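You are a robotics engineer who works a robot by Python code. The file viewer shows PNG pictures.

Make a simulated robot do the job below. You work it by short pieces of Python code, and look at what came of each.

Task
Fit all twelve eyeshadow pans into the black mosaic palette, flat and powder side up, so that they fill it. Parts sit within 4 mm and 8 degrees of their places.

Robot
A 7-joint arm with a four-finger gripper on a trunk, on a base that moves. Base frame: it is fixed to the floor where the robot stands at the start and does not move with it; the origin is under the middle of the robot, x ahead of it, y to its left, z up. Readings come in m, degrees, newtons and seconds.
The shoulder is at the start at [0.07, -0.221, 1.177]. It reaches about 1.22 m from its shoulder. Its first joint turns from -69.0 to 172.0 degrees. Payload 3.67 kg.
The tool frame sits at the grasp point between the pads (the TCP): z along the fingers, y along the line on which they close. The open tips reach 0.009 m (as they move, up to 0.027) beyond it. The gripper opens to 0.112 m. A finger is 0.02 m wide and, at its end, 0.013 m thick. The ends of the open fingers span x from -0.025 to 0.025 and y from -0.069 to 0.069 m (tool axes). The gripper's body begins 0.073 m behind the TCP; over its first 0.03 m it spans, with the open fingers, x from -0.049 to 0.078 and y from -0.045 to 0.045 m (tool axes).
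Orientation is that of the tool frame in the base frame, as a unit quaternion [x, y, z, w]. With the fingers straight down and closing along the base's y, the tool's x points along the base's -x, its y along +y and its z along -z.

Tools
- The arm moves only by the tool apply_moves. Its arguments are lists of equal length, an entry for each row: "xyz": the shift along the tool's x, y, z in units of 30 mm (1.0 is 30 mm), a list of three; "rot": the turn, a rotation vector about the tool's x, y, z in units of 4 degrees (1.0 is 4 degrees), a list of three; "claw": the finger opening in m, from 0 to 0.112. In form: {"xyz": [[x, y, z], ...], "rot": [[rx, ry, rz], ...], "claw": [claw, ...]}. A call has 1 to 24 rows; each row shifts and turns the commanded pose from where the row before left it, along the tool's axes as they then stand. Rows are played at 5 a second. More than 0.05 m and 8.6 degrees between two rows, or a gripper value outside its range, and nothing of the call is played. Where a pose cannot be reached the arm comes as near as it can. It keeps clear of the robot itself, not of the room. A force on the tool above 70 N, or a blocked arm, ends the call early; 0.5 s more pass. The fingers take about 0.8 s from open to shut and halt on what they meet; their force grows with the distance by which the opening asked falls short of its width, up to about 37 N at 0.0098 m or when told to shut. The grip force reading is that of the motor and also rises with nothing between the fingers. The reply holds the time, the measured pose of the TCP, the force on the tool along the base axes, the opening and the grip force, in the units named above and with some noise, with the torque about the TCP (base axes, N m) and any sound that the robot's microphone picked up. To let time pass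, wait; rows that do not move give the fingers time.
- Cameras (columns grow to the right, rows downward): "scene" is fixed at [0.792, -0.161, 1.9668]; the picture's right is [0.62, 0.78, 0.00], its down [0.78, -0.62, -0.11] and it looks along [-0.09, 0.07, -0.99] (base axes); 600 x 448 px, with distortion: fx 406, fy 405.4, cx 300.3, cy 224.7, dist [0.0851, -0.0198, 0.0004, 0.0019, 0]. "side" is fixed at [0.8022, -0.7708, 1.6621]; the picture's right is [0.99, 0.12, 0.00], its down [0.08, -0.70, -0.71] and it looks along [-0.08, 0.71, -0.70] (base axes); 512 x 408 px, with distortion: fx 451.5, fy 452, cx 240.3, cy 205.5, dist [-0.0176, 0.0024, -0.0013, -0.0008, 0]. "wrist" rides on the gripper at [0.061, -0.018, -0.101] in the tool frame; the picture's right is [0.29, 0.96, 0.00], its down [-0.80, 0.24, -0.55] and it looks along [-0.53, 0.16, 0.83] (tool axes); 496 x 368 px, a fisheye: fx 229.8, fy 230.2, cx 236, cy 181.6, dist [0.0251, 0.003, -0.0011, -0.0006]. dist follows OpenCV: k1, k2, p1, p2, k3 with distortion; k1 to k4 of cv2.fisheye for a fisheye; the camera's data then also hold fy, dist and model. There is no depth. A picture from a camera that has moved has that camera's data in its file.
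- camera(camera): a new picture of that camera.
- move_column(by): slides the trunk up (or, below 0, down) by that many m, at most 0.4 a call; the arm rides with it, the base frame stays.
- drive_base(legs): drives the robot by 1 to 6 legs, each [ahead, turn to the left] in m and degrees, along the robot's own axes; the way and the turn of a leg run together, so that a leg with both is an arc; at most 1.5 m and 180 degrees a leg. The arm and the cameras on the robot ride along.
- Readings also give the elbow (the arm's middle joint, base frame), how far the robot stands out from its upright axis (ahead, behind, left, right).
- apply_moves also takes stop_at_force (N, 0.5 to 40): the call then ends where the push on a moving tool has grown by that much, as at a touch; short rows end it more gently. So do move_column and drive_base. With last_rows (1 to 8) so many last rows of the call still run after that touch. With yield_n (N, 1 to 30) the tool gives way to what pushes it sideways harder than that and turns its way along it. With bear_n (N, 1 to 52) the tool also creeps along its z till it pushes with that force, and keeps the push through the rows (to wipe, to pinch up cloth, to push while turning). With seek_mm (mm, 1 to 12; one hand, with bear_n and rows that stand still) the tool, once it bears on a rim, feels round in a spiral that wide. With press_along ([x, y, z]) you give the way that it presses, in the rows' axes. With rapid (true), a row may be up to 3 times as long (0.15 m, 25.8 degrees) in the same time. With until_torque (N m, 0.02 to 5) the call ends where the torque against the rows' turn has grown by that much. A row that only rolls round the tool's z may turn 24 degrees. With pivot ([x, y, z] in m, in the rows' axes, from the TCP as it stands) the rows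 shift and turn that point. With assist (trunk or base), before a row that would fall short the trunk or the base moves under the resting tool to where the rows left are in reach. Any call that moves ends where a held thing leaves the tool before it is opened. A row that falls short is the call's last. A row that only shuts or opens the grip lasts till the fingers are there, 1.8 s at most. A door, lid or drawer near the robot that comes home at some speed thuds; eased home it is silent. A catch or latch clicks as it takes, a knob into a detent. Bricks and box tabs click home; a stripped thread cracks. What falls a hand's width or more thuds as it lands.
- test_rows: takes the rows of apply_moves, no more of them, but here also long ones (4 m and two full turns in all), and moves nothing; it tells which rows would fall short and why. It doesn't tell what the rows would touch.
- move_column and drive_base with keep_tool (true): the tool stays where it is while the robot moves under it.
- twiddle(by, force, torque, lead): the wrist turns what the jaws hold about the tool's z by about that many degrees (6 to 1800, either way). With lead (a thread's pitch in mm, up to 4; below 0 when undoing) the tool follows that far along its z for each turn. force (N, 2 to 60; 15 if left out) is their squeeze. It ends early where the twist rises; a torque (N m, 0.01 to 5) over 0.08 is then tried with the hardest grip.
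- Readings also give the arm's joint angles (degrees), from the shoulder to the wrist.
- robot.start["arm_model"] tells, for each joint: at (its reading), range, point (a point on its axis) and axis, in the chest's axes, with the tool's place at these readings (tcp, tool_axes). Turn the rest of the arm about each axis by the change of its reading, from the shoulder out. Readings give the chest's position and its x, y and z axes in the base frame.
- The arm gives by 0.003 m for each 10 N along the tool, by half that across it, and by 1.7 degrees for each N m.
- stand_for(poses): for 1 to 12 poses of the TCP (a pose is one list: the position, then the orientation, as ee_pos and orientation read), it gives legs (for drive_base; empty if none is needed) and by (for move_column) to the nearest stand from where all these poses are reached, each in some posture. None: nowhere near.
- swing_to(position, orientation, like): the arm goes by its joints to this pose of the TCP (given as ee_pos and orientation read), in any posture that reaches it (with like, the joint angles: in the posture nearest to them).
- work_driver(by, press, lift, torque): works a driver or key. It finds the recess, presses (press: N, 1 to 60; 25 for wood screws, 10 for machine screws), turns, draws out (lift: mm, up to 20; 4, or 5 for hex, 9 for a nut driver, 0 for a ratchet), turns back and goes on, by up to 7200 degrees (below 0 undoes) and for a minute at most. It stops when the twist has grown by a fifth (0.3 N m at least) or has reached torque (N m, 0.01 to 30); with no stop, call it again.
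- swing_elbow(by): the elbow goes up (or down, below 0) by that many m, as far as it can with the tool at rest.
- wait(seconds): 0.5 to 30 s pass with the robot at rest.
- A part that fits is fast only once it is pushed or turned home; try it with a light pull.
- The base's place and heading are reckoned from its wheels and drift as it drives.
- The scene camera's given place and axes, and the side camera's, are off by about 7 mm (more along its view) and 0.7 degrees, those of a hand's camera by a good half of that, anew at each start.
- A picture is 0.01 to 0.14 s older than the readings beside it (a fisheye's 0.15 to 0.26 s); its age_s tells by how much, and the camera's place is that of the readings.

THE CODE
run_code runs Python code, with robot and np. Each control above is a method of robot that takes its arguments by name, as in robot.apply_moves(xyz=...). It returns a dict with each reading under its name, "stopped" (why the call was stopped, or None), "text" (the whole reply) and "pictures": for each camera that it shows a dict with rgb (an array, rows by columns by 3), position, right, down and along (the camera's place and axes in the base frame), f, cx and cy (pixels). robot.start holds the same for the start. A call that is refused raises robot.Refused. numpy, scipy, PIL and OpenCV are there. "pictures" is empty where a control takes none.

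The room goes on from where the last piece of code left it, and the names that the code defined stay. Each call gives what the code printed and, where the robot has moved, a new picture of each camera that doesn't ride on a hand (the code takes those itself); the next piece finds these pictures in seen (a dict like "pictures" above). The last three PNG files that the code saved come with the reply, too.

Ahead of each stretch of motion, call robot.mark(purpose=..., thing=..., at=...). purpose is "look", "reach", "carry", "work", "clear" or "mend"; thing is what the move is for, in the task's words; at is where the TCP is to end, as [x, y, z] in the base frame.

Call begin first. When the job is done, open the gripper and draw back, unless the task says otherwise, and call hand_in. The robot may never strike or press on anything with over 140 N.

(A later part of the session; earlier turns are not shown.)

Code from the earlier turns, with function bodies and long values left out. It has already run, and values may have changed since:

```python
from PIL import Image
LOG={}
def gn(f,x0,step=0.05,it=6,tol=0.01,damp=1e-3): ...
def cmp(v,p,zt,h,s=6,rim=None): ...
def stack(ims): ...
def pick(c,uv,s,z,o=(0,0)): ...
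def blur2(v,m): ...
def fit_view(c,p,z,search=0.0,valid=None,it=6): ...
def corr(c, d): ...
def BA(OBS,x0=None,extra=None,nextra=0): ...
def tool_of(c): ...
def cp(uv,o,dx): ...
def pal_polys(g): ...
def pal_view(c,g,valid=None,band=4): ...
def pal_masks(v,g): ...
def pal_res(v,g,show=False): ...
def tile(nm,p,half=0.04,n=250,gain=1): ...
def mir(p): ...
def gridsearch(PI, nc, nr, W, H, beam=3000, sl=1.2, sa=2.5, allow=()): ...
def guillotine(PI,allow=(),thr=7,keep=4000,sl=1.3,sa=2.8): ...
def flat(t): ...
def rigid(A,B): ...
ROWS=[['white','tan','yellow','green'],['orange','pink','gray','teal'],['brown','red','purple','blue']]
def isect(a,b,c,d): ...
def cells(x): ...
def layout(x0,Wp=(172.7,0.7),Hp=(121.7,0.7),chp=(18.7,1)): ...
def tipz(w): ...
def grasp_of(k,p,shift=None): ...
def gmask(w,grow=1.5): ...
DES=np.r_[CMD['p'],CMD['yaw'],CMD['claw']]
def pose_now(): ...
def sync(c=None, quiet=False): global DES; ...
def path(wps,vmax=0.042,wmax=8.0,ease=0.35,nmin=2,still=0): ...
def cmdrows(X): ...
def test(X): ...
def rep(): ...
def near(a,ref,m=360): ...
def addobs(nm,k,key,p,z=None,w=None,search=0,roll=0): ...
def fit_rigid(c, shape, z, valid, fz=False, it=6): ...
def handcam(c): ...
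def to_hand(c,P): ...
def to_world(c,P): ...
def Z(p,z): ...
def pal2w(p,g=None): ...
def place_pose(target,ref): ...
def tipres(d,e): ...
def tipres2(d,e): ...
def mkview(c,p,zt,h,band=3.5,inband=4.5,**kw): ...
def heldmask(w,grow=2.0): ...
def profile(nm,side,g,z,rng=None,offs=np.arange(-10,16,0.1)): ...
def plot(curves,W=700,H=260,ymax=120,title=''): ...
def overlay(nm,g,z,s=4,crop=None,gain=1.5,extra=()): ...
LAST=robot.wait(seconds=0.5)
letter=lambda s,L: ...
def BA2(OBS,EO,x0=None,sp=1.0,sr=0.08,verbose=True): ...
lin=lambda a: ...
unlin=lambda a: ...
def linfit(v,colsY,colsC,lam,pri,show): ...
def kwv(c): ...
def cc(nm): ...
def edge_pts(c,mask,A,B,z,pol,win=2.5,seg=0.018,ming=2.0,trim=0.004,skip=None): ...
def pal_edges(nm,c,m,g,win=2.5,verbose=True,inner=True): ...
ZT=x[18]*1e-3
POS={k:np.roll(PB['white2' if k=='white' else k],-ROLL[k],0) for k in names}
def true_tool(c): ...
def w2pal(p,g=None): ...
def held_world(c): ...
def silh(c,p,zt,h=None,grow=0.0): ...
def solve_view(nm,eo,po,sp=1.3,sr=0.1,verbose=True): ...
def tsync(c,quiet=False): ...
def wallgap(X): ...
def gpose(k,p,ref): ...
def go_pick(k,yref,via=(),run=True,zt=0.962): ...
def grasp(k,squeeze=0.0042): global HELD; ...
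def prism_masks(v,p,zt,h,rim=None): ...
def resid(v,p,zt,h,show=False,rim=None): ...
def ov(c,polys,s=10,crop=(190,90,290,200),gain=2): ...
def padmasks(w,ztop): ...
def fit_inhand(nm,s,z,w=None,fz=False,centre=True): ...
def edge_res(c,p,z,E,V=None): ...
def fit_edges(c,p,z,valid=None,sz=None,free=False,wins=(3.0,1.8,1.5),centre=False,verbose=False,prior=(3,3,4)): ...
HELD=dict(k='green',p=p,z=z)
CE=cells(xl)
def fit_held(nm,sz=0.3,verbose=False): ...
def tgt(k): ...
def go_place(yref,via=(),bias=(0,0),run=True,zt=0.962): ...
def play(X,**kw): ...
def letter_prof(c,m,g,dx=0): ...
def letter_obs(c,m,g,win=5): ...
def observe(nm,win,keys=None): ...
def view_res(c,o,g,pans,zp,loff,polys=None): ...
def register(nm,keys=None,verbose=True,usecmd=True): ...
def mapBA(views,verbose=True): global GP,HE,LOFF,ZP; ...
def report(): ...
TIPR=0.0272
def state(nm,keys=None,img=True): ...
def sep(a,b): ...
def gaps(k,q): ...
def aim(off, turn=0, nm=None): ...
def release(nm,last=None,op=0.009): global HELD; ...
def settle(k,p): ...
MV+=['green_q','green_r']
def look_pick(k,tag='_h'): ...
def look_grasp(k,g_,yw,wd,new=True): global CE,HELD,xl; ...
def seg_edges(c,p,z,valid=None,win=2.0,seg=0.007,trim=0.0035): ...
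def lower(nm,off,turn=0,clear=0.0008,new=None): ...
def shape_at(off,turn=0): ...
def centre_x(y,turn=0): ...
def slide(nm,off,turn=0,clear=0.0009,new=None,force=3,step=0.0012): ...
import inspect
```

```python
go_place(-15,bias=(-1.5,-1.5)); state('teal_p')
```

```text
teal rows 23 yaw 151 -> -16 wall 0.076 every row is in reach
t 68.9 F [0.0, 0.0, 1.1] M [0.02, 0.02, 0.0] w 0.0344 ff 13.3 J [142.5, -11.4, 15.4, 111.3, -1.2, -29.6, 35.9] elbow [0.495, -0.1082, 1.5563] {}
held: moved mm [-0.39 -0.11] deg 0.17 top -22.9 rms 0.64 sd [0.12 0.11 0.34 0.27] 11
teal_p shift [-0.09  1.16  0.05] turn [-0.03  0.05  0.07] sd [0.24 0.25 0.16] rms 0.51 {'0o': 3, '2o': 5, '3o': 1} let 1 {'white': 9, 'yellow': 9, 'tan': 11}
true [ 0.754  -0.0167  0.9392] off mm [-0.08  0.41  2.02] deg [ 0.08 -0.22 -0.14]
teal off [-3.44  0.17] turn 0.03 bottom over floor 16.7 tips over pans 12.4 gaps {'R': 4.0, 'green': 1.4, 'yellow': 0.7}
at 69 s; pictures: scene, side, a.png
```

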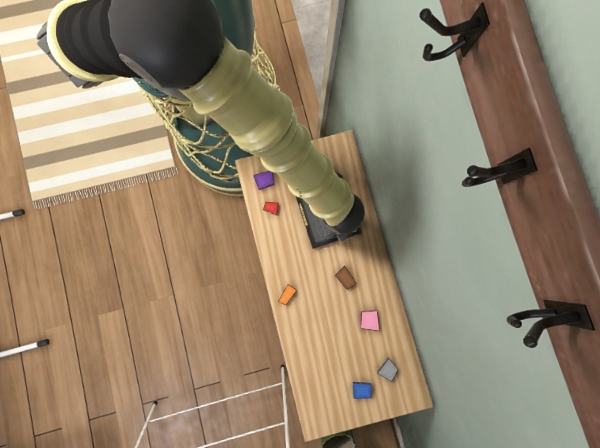

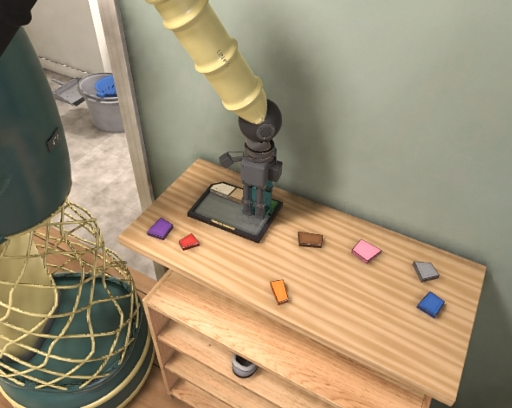

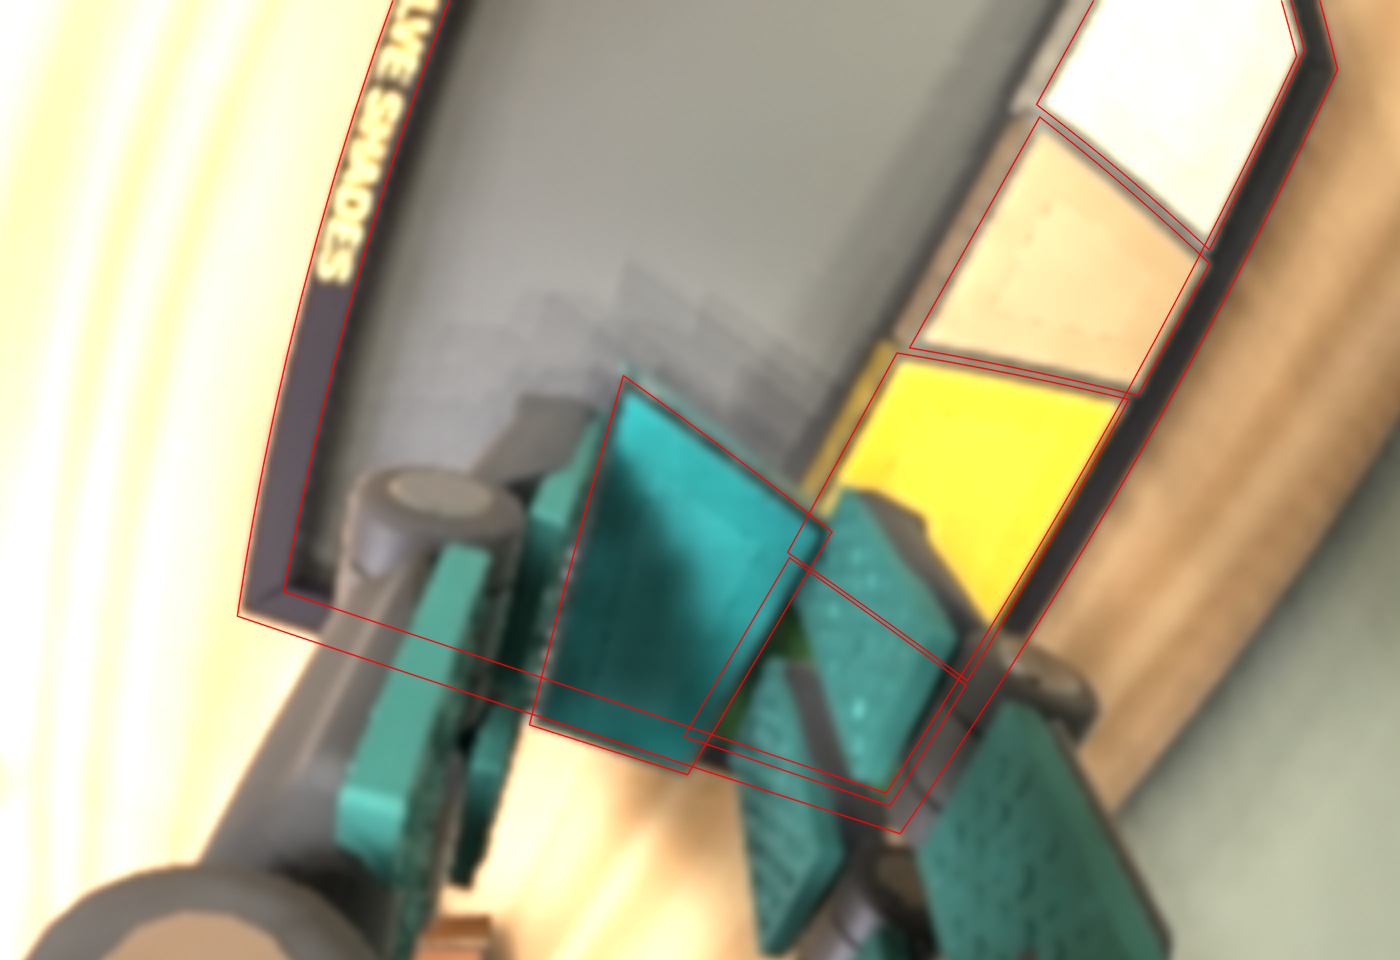

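```python
MV.append('teal_p'); mapBA(MV); report(); state('teal_p',img=False)
print(gaps('teal',shape_at([-1.2,-1.2])), gaps('teal',shape_at([0.3,0.3])))
lower('teal_p',[-1.2,-1.2],0,clear=0.001)
```

```text
map rms 0.46 [700.49   0.19 -20.77 173.12 120.84  17.89   8.16 894.7  899.56  -0.78   0.08  -0.07  -0.09] sd [0.28 0.22 0.2  0.07 0.24 0.25]
  white   off [ 0.16 -1.21] turn 0.4;  green   off [0.12 0.12] turn -0.1;  yellow  off [ 0.57 -0.72] turn 0.6;  tan     off [0.44 0.14] turn 0.0;
held: moved mm [-0.06 -0.03] deg -0.01 top -22.8 rms 0.61 sd [0.12 0.11 0.34 0.26] 11
teal_p shift [-0.05  1.17  0.04] turn [-0.03  0.03  0.07] sd [0.24 0.25 0.16] rms 0.44 {'0o': 3, '2o': 5, '3o': 1} let 1 {'white': 9, 'yellow': 9, 'tan': 11}
true [ 0.754  -0.0167  0.9392] off mm [-0.01  0.42  2.03] deg [ 0.08 -0.24 -0.14]
teal off [-3.5   0.12] turn 0.02 bottom over floor 16.8 tips over pans 12.5 gaps {'R': 4.0, 'green': 1.4, 'yellow': 0.8}
{'R': 1.7, 'green': 2.6, 'yellow': 2.0} {'R': 0.2, 'green': 1.0, 'yellow': 0.4}
t 71.0 F [-0.2, 0.2, -0.6] M [0.02, 0.01, 0.02] w 0.0344 ff 12.9 J [141.4, -11.6, 15.1, 111.1, -1.3, -28.7, 35.7] elbow [0.5065, -0.1089, 1.5499] {}
held: moved mm [ 0.   -0.03] deg 0.00 top -22.8 rms 0.52 sd [0.12 0.11 0.32 0.28] 11
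teal_q shift [1.57 0.81 0.35] turn [0.   0.   0.03] sd [0.22 0.23 0.15] rms 0.49 {'0o': 3, '1o': 1, '2o': 5, '3o': 1} let 1 {'white': 8, 'yellow': 9, 'tan': 11}
true [ 0.7562 -0.0192  0.9279] off mm [ 0.5  -0.02  2.13] deg [ 0.07 -0.28 -0.08]
teal off [-0.57 -1.47] turn 0.06 bottom over floor 5.4 tips over pans 1.1 gaps {'R': 1.1, 'green': 2.8, 'yellow': 2.2}
at 71 s; pictures: scene, side, a.png
```

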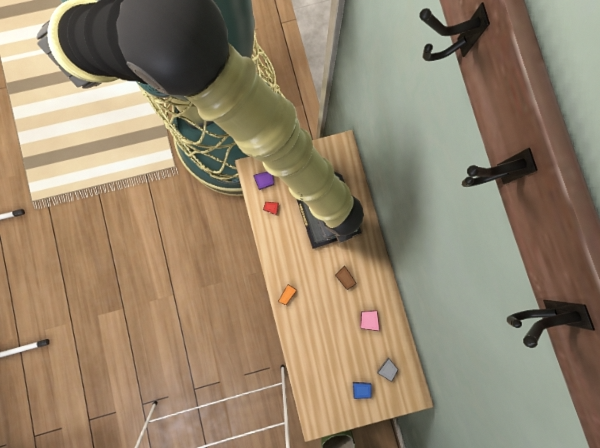

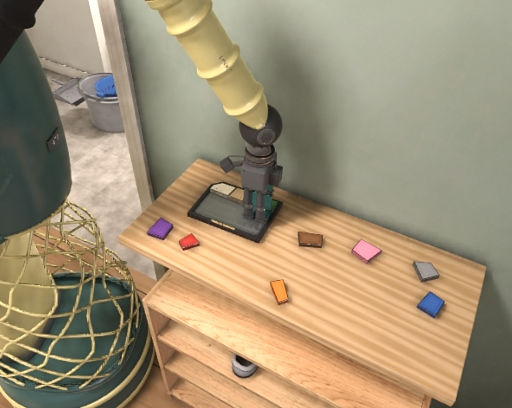

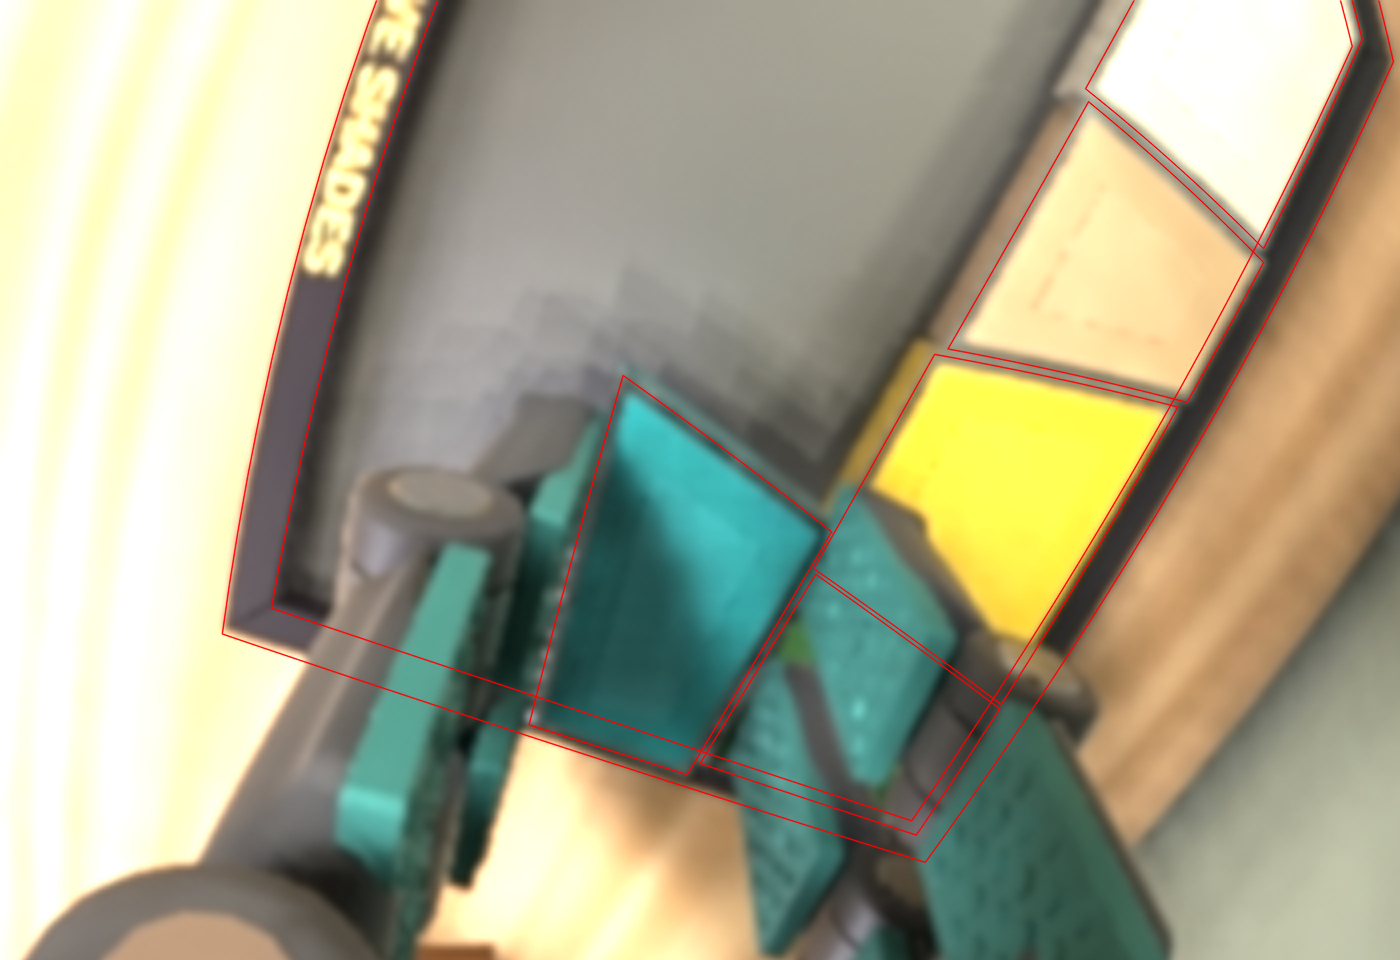

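```python
MV.append('teal_q'); slide('teal_q',[0.05,0.6],0,clear=0.0006)
```

```text
t 71.8 F [-0.2, -0.6, 0.2] M [-0.03, 0.01, 0.03] w 0.0344 ff 12.7 J [141.2, -11.6, 15.1, 110.7, -1.3, -29.0, 35.8] elbow [0.5069, -0.105, 1.5522] {}
held: moved mm [0.02 0.04] deg 0.05 top -22.9 rms 0.55 sd [0.12 0.11 0.33 0.28] 11
teal_r shift [ 0.68 -0.    1.22] turn [-0.01  0.02 -0.01] sd [0.22 0.23 0.14] rms 0.44 {'0o': 3, '0i': 2, '1o': 1, '2o': 5, '3o': 1} let 1 {'white': 7, 'yellow': 9, 'tan': 11}
true [ 0.7568 -0.018   0.9278] off mm [-0.17 -0.55  2.6 ] deg [ 0.1  -0.19  0.03]
teal off [-0.43 -0.11] turn 0.16 bottom over floor 5.4 tips over pans 1.1 gaps {'R': 0.9, 'green': 1.4, 'yellow': 0.9}
at 72 s; pictures: scene, side, a.png
```

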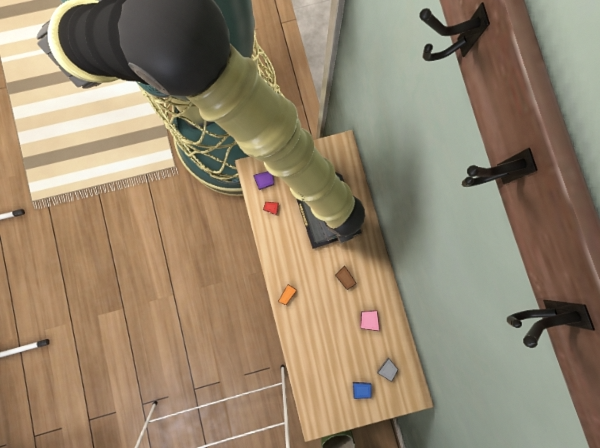

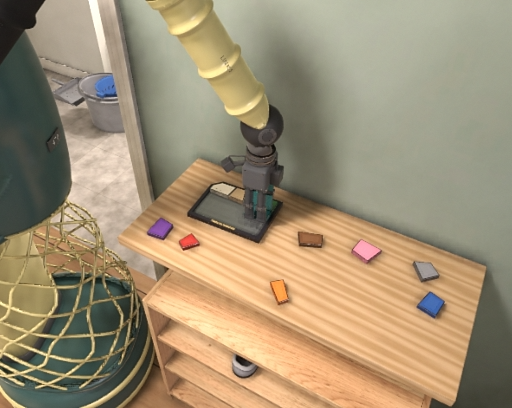

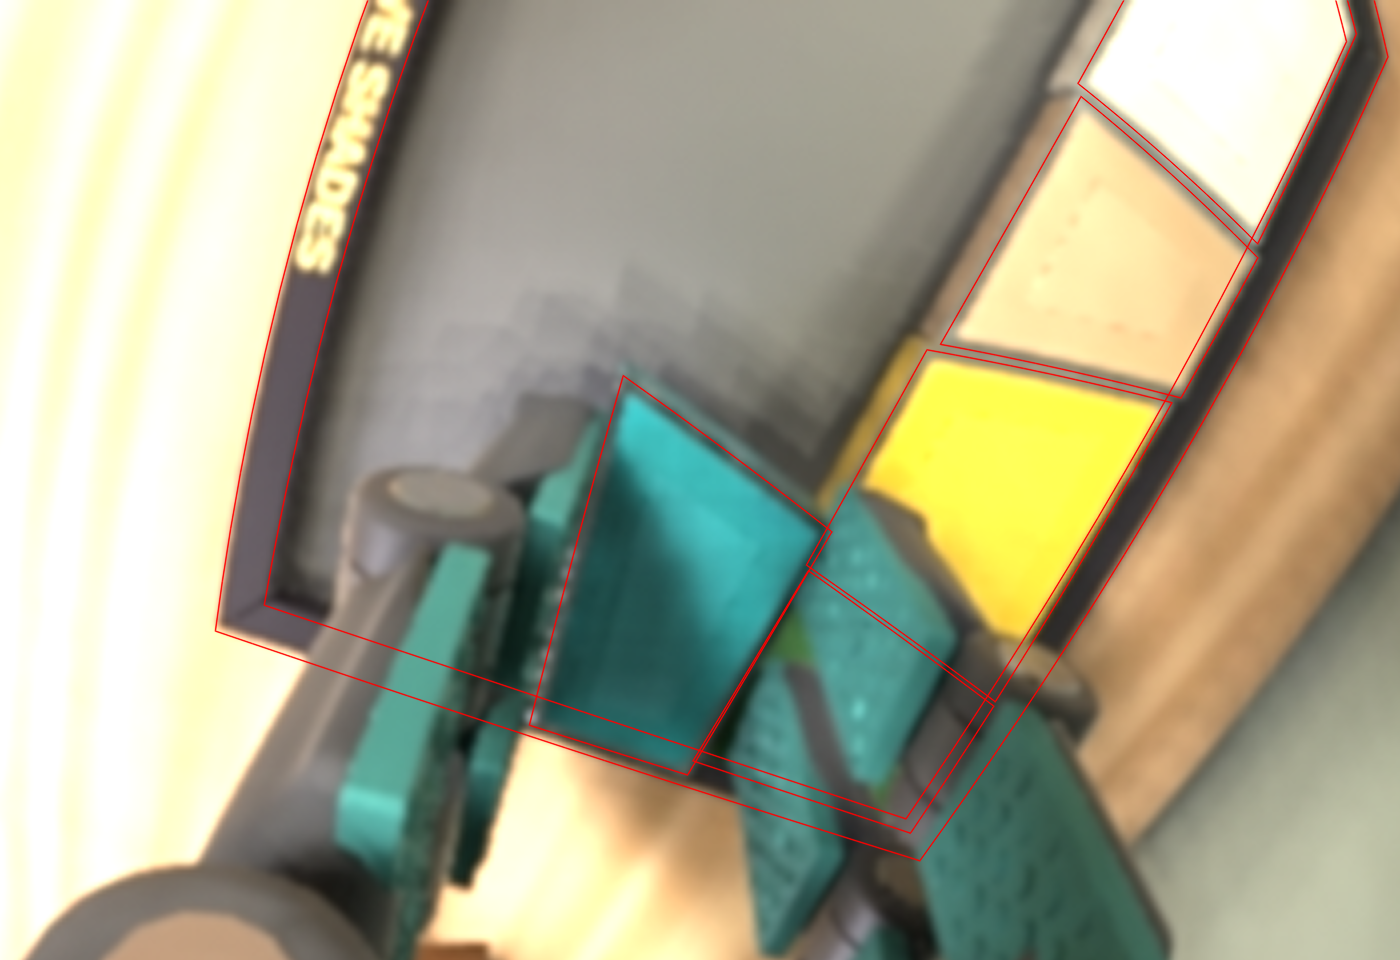

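```python
MV.append('teal_r'); t_,yp_=aim([0.05,0.6],0,'teal_r'); print((t_-DES[:2])*1000, yp_-DES[3])
release('teal_r',last=[*t_,DES[2]-0.0003,yp_])
```

```text
[0.67784202 0.48464509] -0.15746889643013873
t 73.1 F [1.0, 0.5, -0.1] M [0.0, 0.0, 0.01] w 0.0431 ff 0.0 J [141.2, -11.7, 15.1, 110.7, -1.1, -28.9, 36.0] elbow [0.5069, -0.105, 1.5522] {}
teal_s shift [ 0.63  1.39 -0.21] turn [0.02 0.06 0.04] sd [0.23 0.23 0.14] rms 0.70 {'0o': 3, '0i': 2, '1o': 2, '2o': 5, '3o': 1} let 1 {'white': 7, 'green': 4, 'yellow': 10, 'tan': 11}
teal top height off seat -0.3 (sd 0.4) rms 0.57 18
  moved on release [-1.21 -0.65] -1.40 deg rms 0.59
map rms 0.47 [700.5    0.35 -20.76 173.2  121.03  18.01   8.17 894.63 899.66  -0.76   0.1   -0.07  -0.1 ] sd [0.25 0.2  0.19 0.06 0.23 0.23]
  white   off [ 0.24 -1.18] turn 0.4;  green   off [0.13 0.14] turn -0.1;  yellow  off [ 0.61 -0.68] turn 0.6;  tan     off [0.47 0.14] turn 0.1;  teal    off [-1.12 -0.07] turn -1.4;
{'R': 1.6, 'green': 1.4, 'yellow': 0.4}
true [ 0.7576 -0.017   0.9275] off mm [-0.05 -0.03  2.53] deg [ 0.19 -0.11 -0.22]
at 73 s; pictures: scene, side, a.png
```

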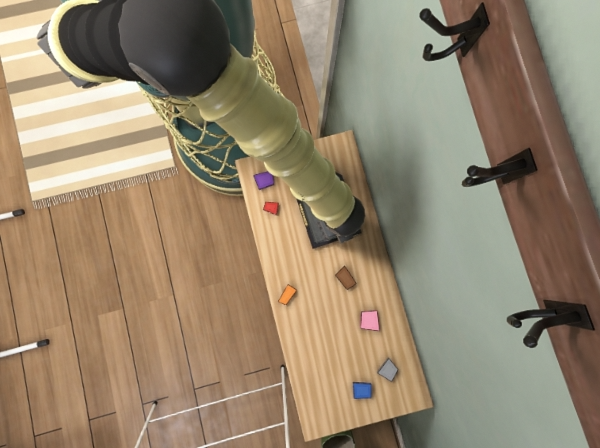

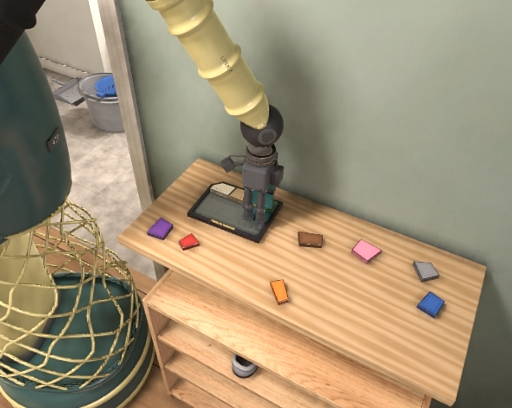

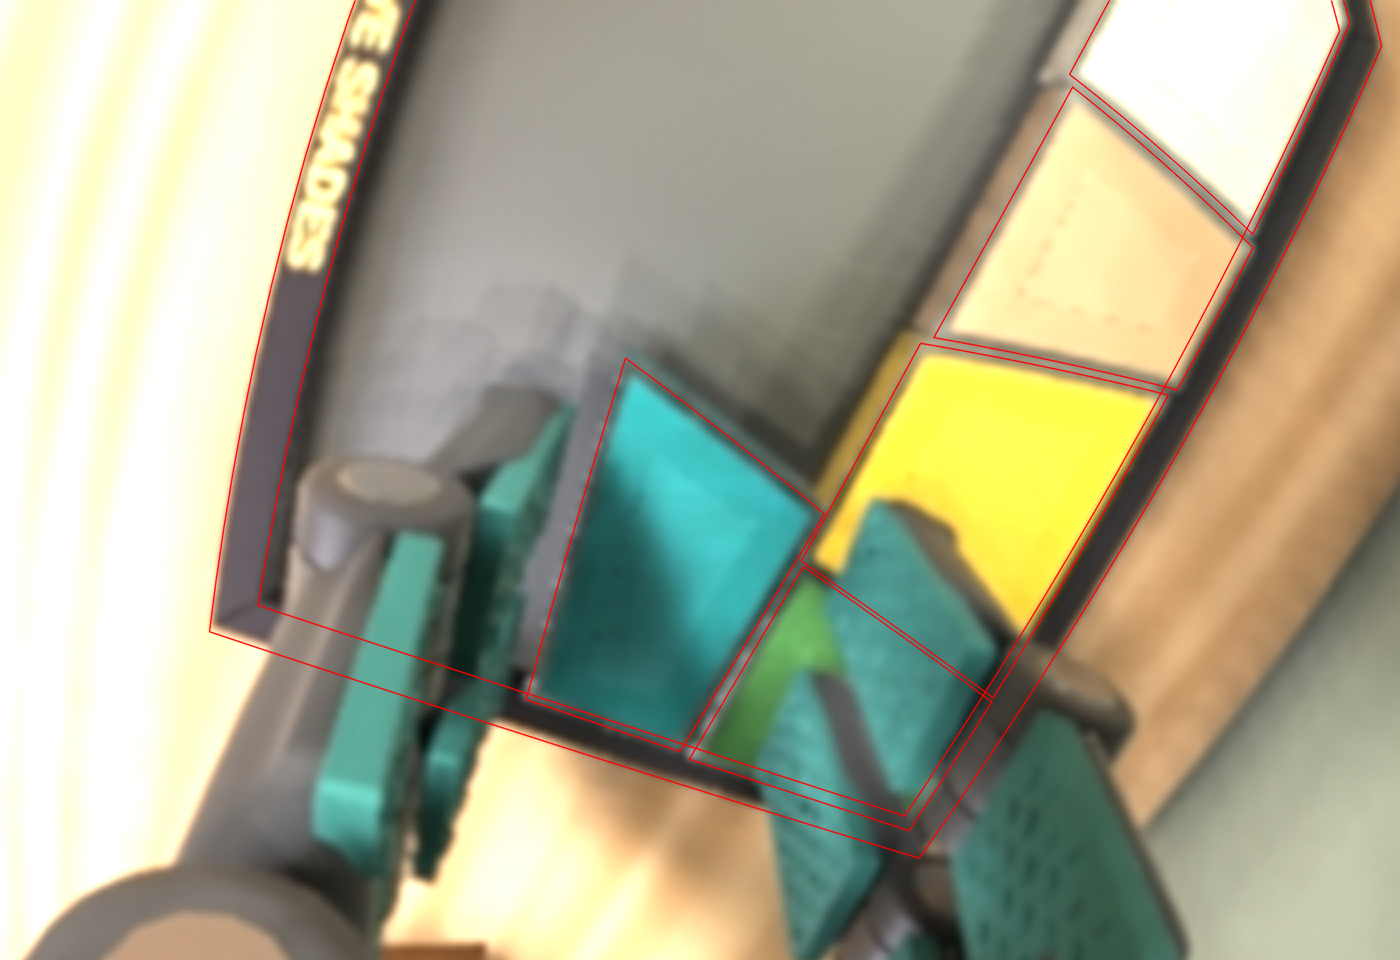

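```python
go_pick('gray',101)
```

```text
gray rows 17 yaw -16 -> 101 wall 0.025 every row is in reach
t 77.0 F [-0.4, 0.4, 0.0] M [0.01, 0.02, -0.03] w 0.0548 ff 0.0 J [103.1, 5.0, 34.1, 36.0, -35.9, -73.1, -85.5] elbow [0.6739, -0.2482, 1.2639] {}
height: by command -0.5, by size 2.0, used 0.9 mm | moved [-1.1  0.3] -0.4 rms 0.21 14
seen  [48.7 40.6 34.  36. ] [ 75.9  81.   90.1 113. ]
slot  [48.6 41.4 35.3 36.4] [ 78.1  81.4  90.  110.5]
true [ 1.133  -0.1416  0.9354] off mm [ 0.3  -1.7   2.46] deg [ 0.15 -0.22 -0.12]
at 77 s; pictures: scene, side, a.png
```

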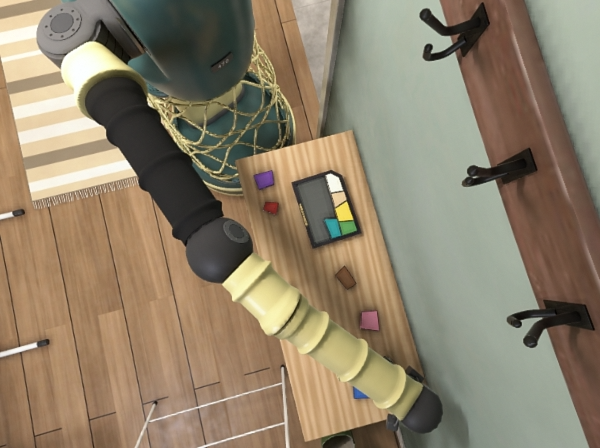

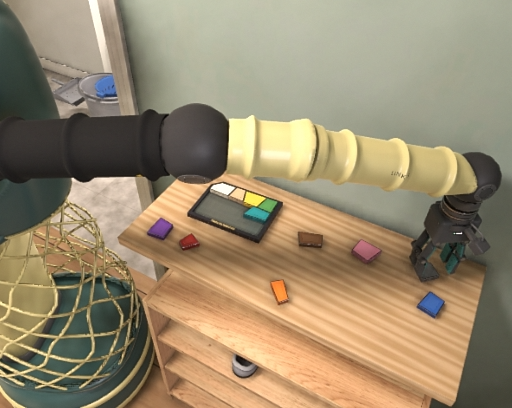

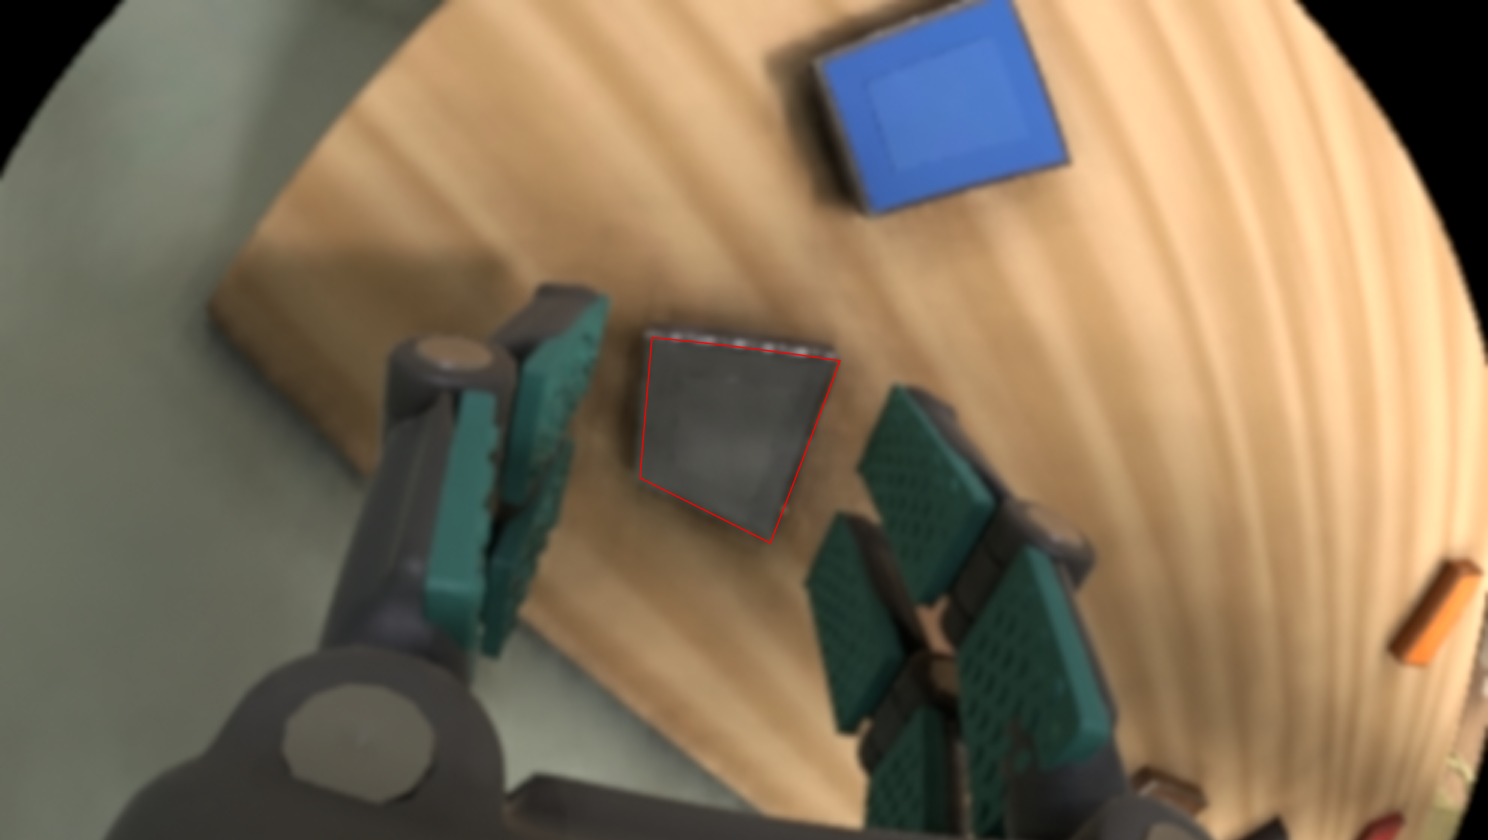

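```python
c=cc('gray_h'); Image.fromarray(ov(c,[(POS['gray'],ZT)],s=9,crop=(195,95,295,195),gain=1.8)).save('a.png')
Image.fromarray(ov(c,[],s=9,crop=(195,95,295,195),gain=1.8)).save('b.png')
```

```text
at 77 s; pictures: a.png, b.png
```

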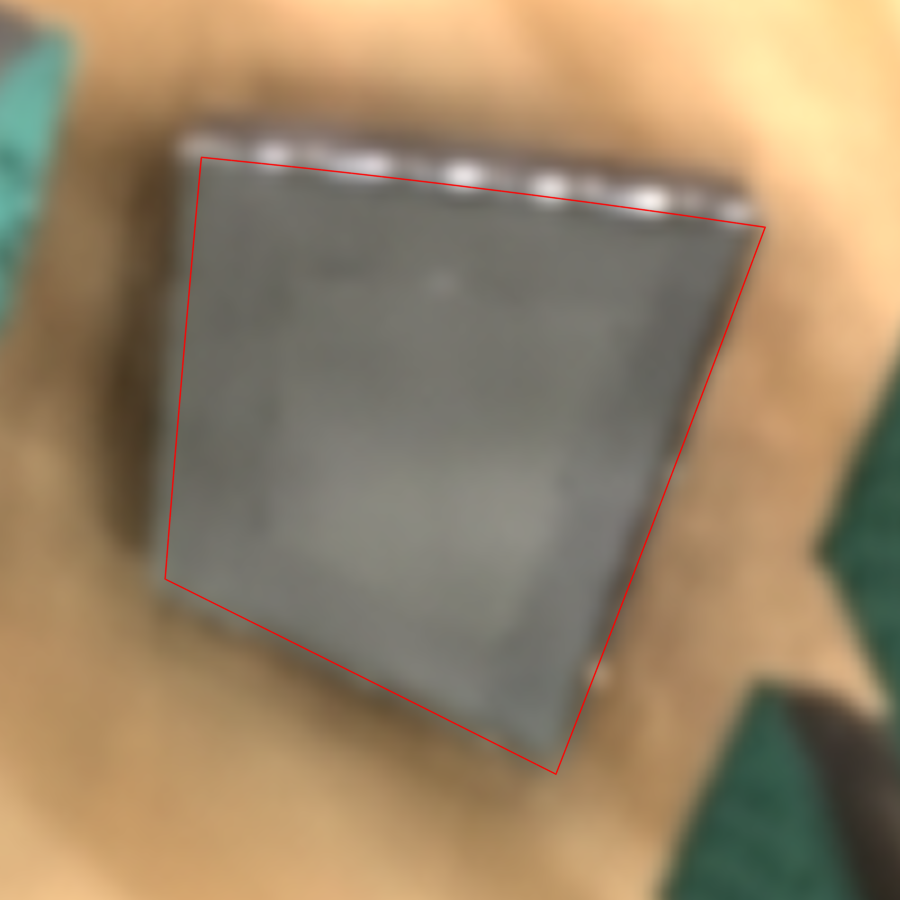

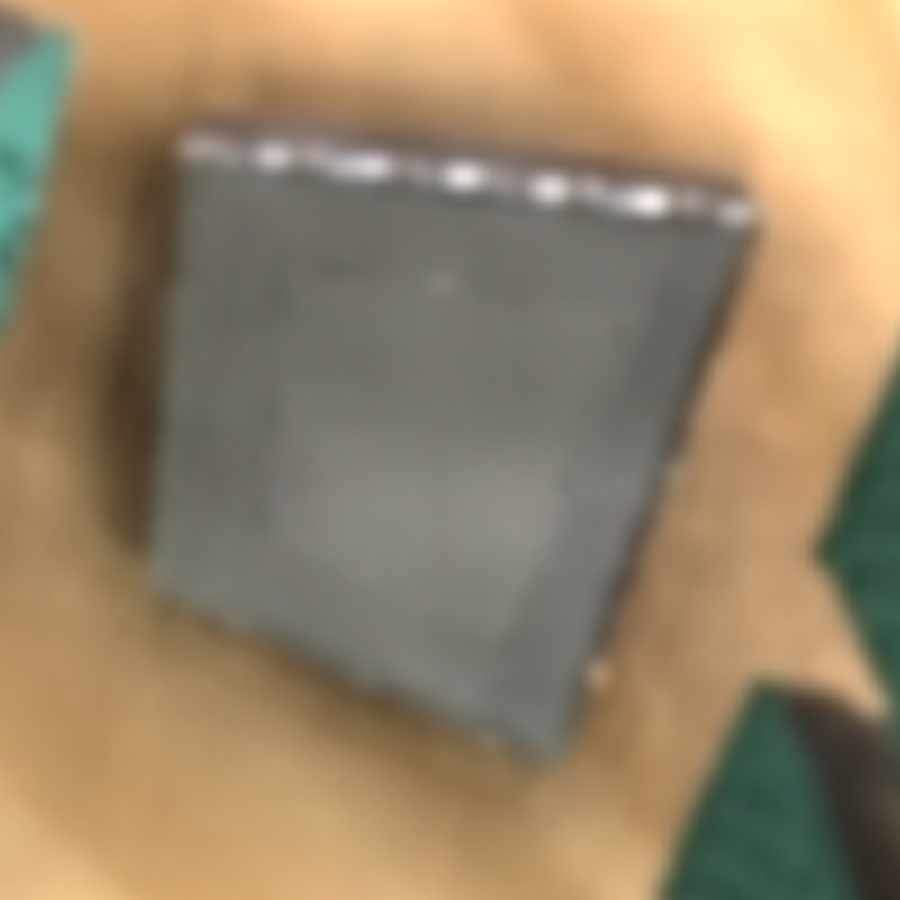

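```python
R_,t_=rigid(CE['gray']*1e-3,POS['gray']); s_=CE['gray']*1e-3@R_.T+t_; POS['gray']=0.75*s_+0.25*POS['gray']
grasp('gray'); print(TIPR+HELD['z'], LAST['finger_force']); go_place(-24,bias=(-1.5,-1.5),run=False)
```

```text
t 78.9 F [0.0, 0.3, -0.2] M [-0.01, -0.01, -0.01] w 0.0416 ff 16.6 J [101.9, 4.8, 33.8, 36.0, -35.8, -72.0, -85.9] elbow [0.6774, -0.2439, 1.2537] {}
width seen 40.7 read 41.6
held: moved mm [-0.66 -0.21] deg -0.38 top -23.6 rms 0.41 sd [0.29 0.25 0.47 0.85] 9
depth 3.6 y [ 20.1  20.4 -20.6 -15.5]
layout rms 0.35 [173.3  120.89  18.     0.67   0.76  86.65  76.41  32.35  48.14  58.26  84.5  142.93  53.21  95.55 132.94  30.75  74.95 125.29  24.58  78.87 115.07  51.94
  88.33 133.44  58.74  83.46 138.09]
0.0035766704422022268 16.6
gray rows 18 yaw 102 -> -24 wall 0.026 every row is in reach
at 79 s; pictures: scene, side, b.png
```

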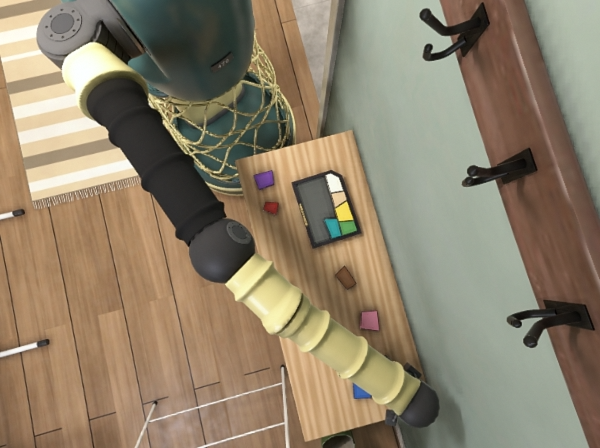

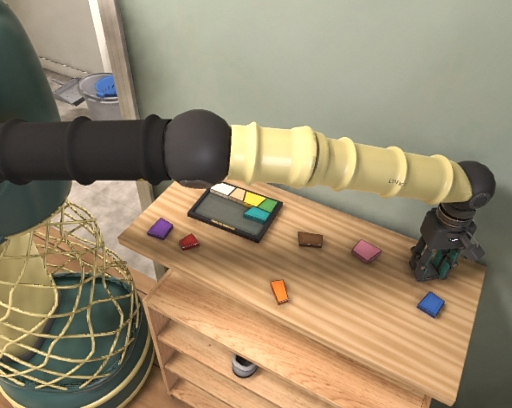

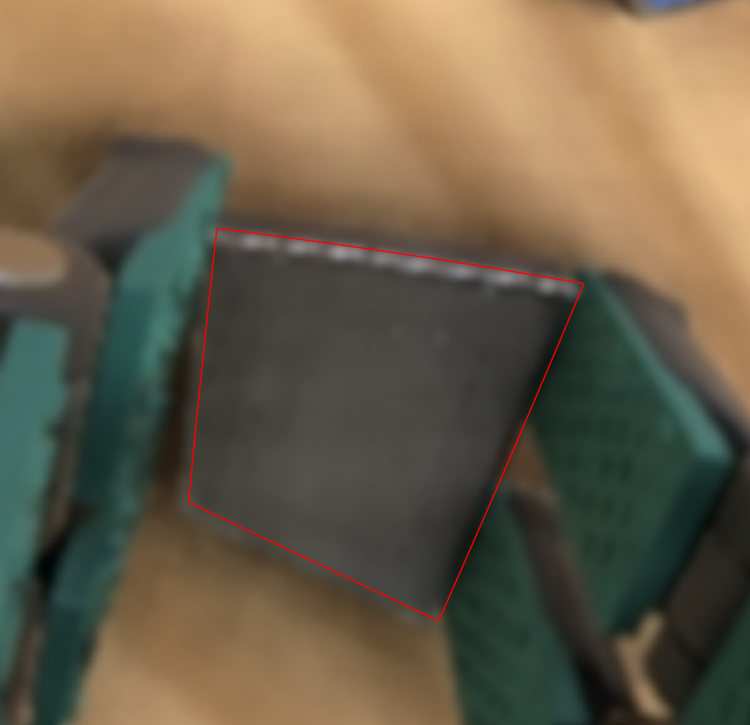

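```python
H0=dict(HELD); go_place(-24,bias=(-2.0,-3.0)); state('gray_p')
Image.fromarray(ov(handcam(LOG['gray_p']),[(HELD['p'],HELD['z'])],s=8,crop=(190,95,310,215),gain=1.3)).save('b.png')
```

```text
gray rows 18 yaw 102 -> -24 wall 0.026 every row is in reach
t 82.9 F [-0.2, 0.9, 0.3] M [0.01, -0.04, 0.01] w 0.0416 ff 16.8 J [145.8, -13.8, 17.2, 116.9, 2.6, -26.4, 43.7] elbow [0.4746, -0.0875, 1.5721] {}
held: moved mm [ 1.09 -0.7 ] deg -1.03 top -23.3 rms 0.73 sd [0.12 0.08 0.35 0.24] 15
gray_p shift [ 1.64  0.94 -0.16] turn [-0.04  0.03 -0.14] sd [0.21 0.26 0.14] rms 0.60 {'0o': 2, '0i': 2, '1o': 2, '1i': 1, '2o': 3, '3o': 1, '4o': 1} let 1 {'white': 13, 'green': 5, 'tan': 7, 'teal': 11}
true [ 0.7081 -0.0043  0.939 ] off mm [-0.14  0.52  1.88] deg [-0.09 -0.32 -0.52]
gray off [-2.01 -1.83] turn -1.55 bottom over floor 16.1 tips over pans 12.1 gaps {'yellow': 2.4, 'tan': 2.9, 'teal': 1.2}
at 83 s; pictures: scene, side, a.png, b.png
```

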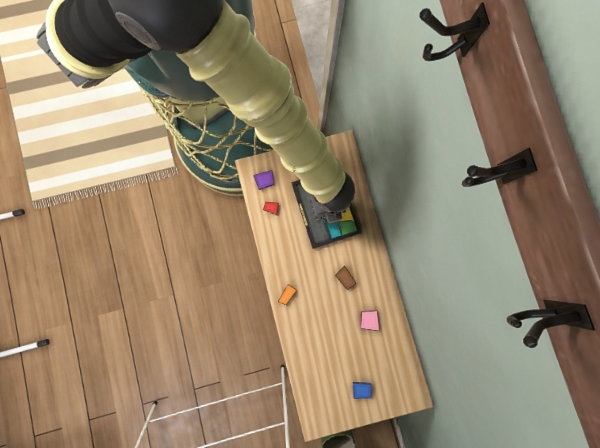

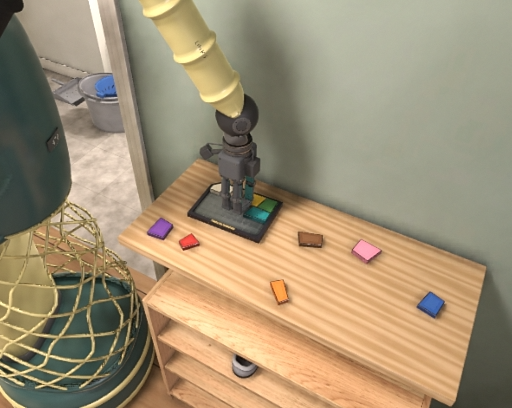

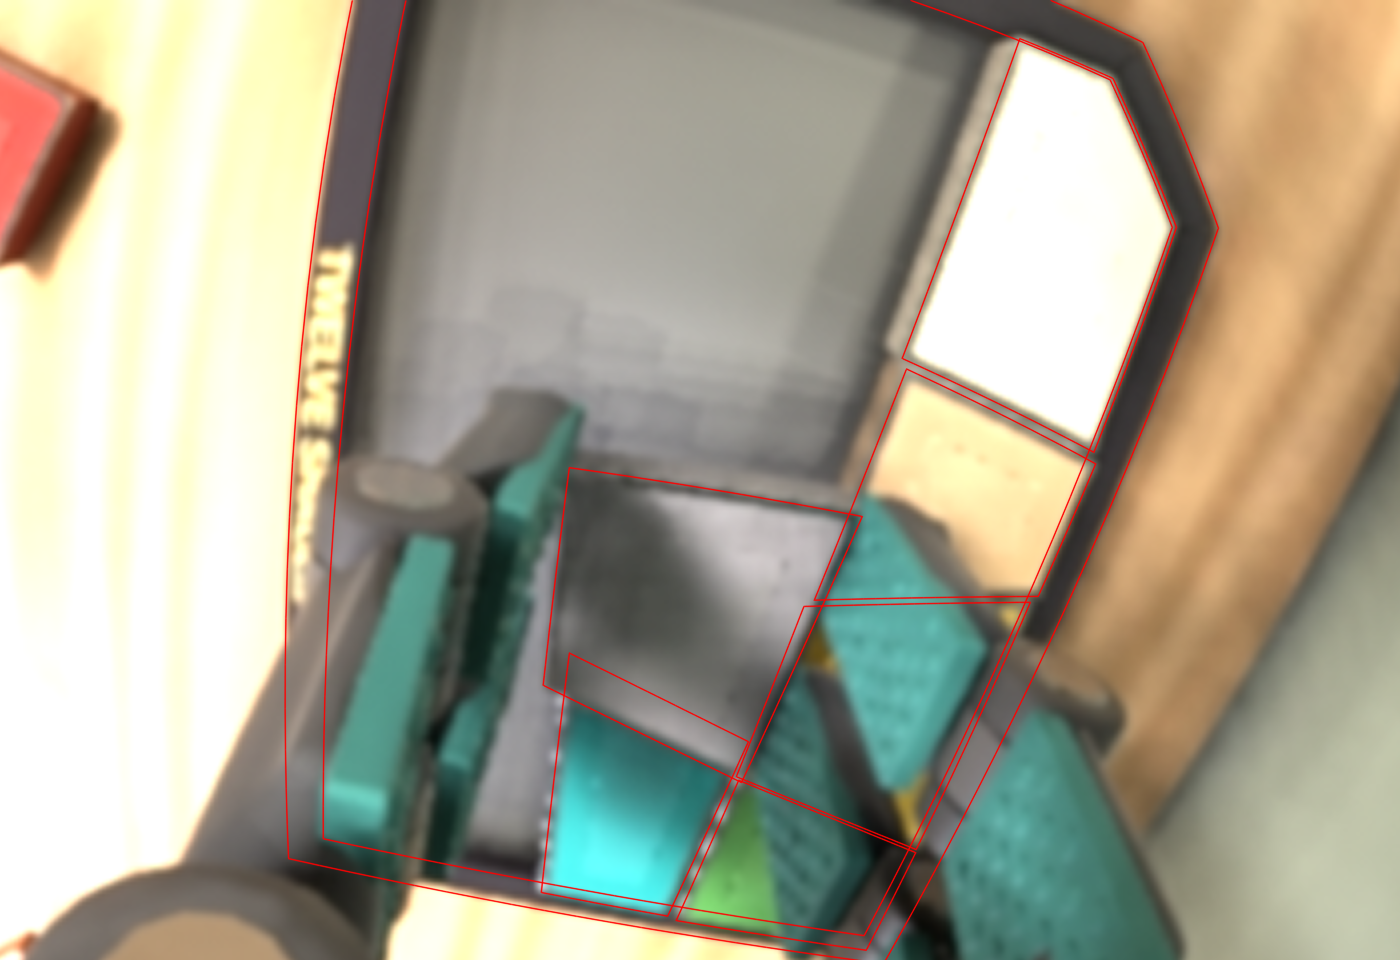

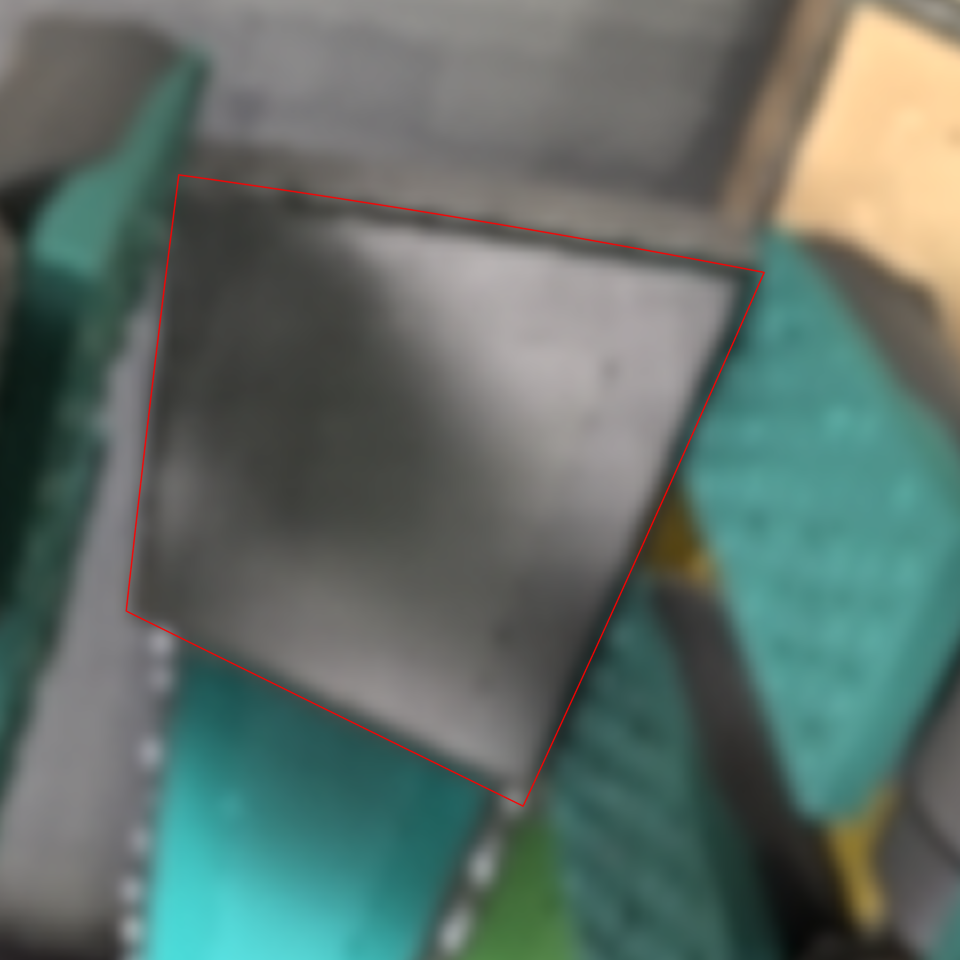

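```python
MV.append('gray_p'); mapBA(MV); report(); state('gray_p',img=False)
for o in ([-2.5,-1.5],[0,0],[0.3,0.6]): print(o,gaps('gray',shape_at(o)))
lower('gray_p',[-2.5,-1.4],0,clear=0.0008)
```

```text
map rms 0.48 [700.49   0.4  -20.75 173.29 121.08  18.12   8.19 894.61 899.75  -0.69   0.09  -0.07  -0.12] sd [0.24 0.19 0.17 0.06 0.23 0.22]
  white   off [ 0.26 -1.24] turn 0.4;  green   off [0.18 0.13] turn -0.0;  yellow  off [ 0.66 -0.7 ] turn 0.6;  tan     off [0.51 0.1 ] turn 0.1;  teal    off [-1.   -0.03] turn -1.3;
held: moved mm [-0.09 -0.01] deg 0.15 top -23.0 rms 0.61 sd [0.11 0.07 0.34 0.23] 15
gray_p shift [ 1.66  0.99 -0.11] turn [-0.04  0.02 -0.13] sd [0.21 0.25 0.14] rms 0.55 {'0o': 2, '0i': 2, '1o': 2, '1i': 1, '2o': 3, '3o': 1, '4o': 1} let 1 {'white': 13, 'green': 5, 'tan': 7, 'teal': 11}
true [ 0.7081 -0.0043  0.9391] off mm [-0.1   0.56  1.94] deg [-0.1  -0.32 -0.5 ]
gray off [-2.04 -1.82] turn -1.39 bottom over floor 16.3 tips over pans 12.1 gaps {'yellow': 2.3, 'tan': 3.0, 'teal': 1.4}
[-2.5, -1.5] {'yellow': 2.0, 'tan': 3.2, 'teal': 2.0}
[0, 0] {'yellow': 0.4, 'tan': 1.6, 'teal': -0.0}
[0.3, 0.6] {'yellow': -0.2, 'tan': 1.0, 'teal': -0.2}
t 84.7 F [0.6, 0.6, 1.5] M [0.07, 0.03, 0.0] w 0.0416 ff 15.7 J [144.5, -13.9, 17.1, 116.7, 1.9, -25.4, 42.6] elbow [0.4804, -0.089, 1.5661] {}
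held: moved mm [-0.    0.04] deg 0.17 top -22.8 rms 0.51 sd [0.11 0.07 0.34 0.22] 15
gray_q shift [-0.11  1.57  0.14] turn [-0.05 -0.04 -0.07] sd [0.2  0.24 0.12] rms 0.57 {'0o': 2, '0i': 2, '1o': 1, '1i': 1, '2o': 3, '3o': 1, '4o': 1} let 1 {'white': 13, 'green': 5, 'tan': 6, 'teal': 11}
true [ 0.708  -0.0035  0.928 ] off mm [-0.03  0.75  2.22] deg [-0.1  -0.17 -0.2 ]
gray off [-2.57 -1.18] turn 0.48 bottom over floor 5.4 tips over pans 1.1 gaps {'yellow': 1.7, 'tan': 3.0, 'teal': 2.0}
at 85 s; pictures: scene, side, a.png
```

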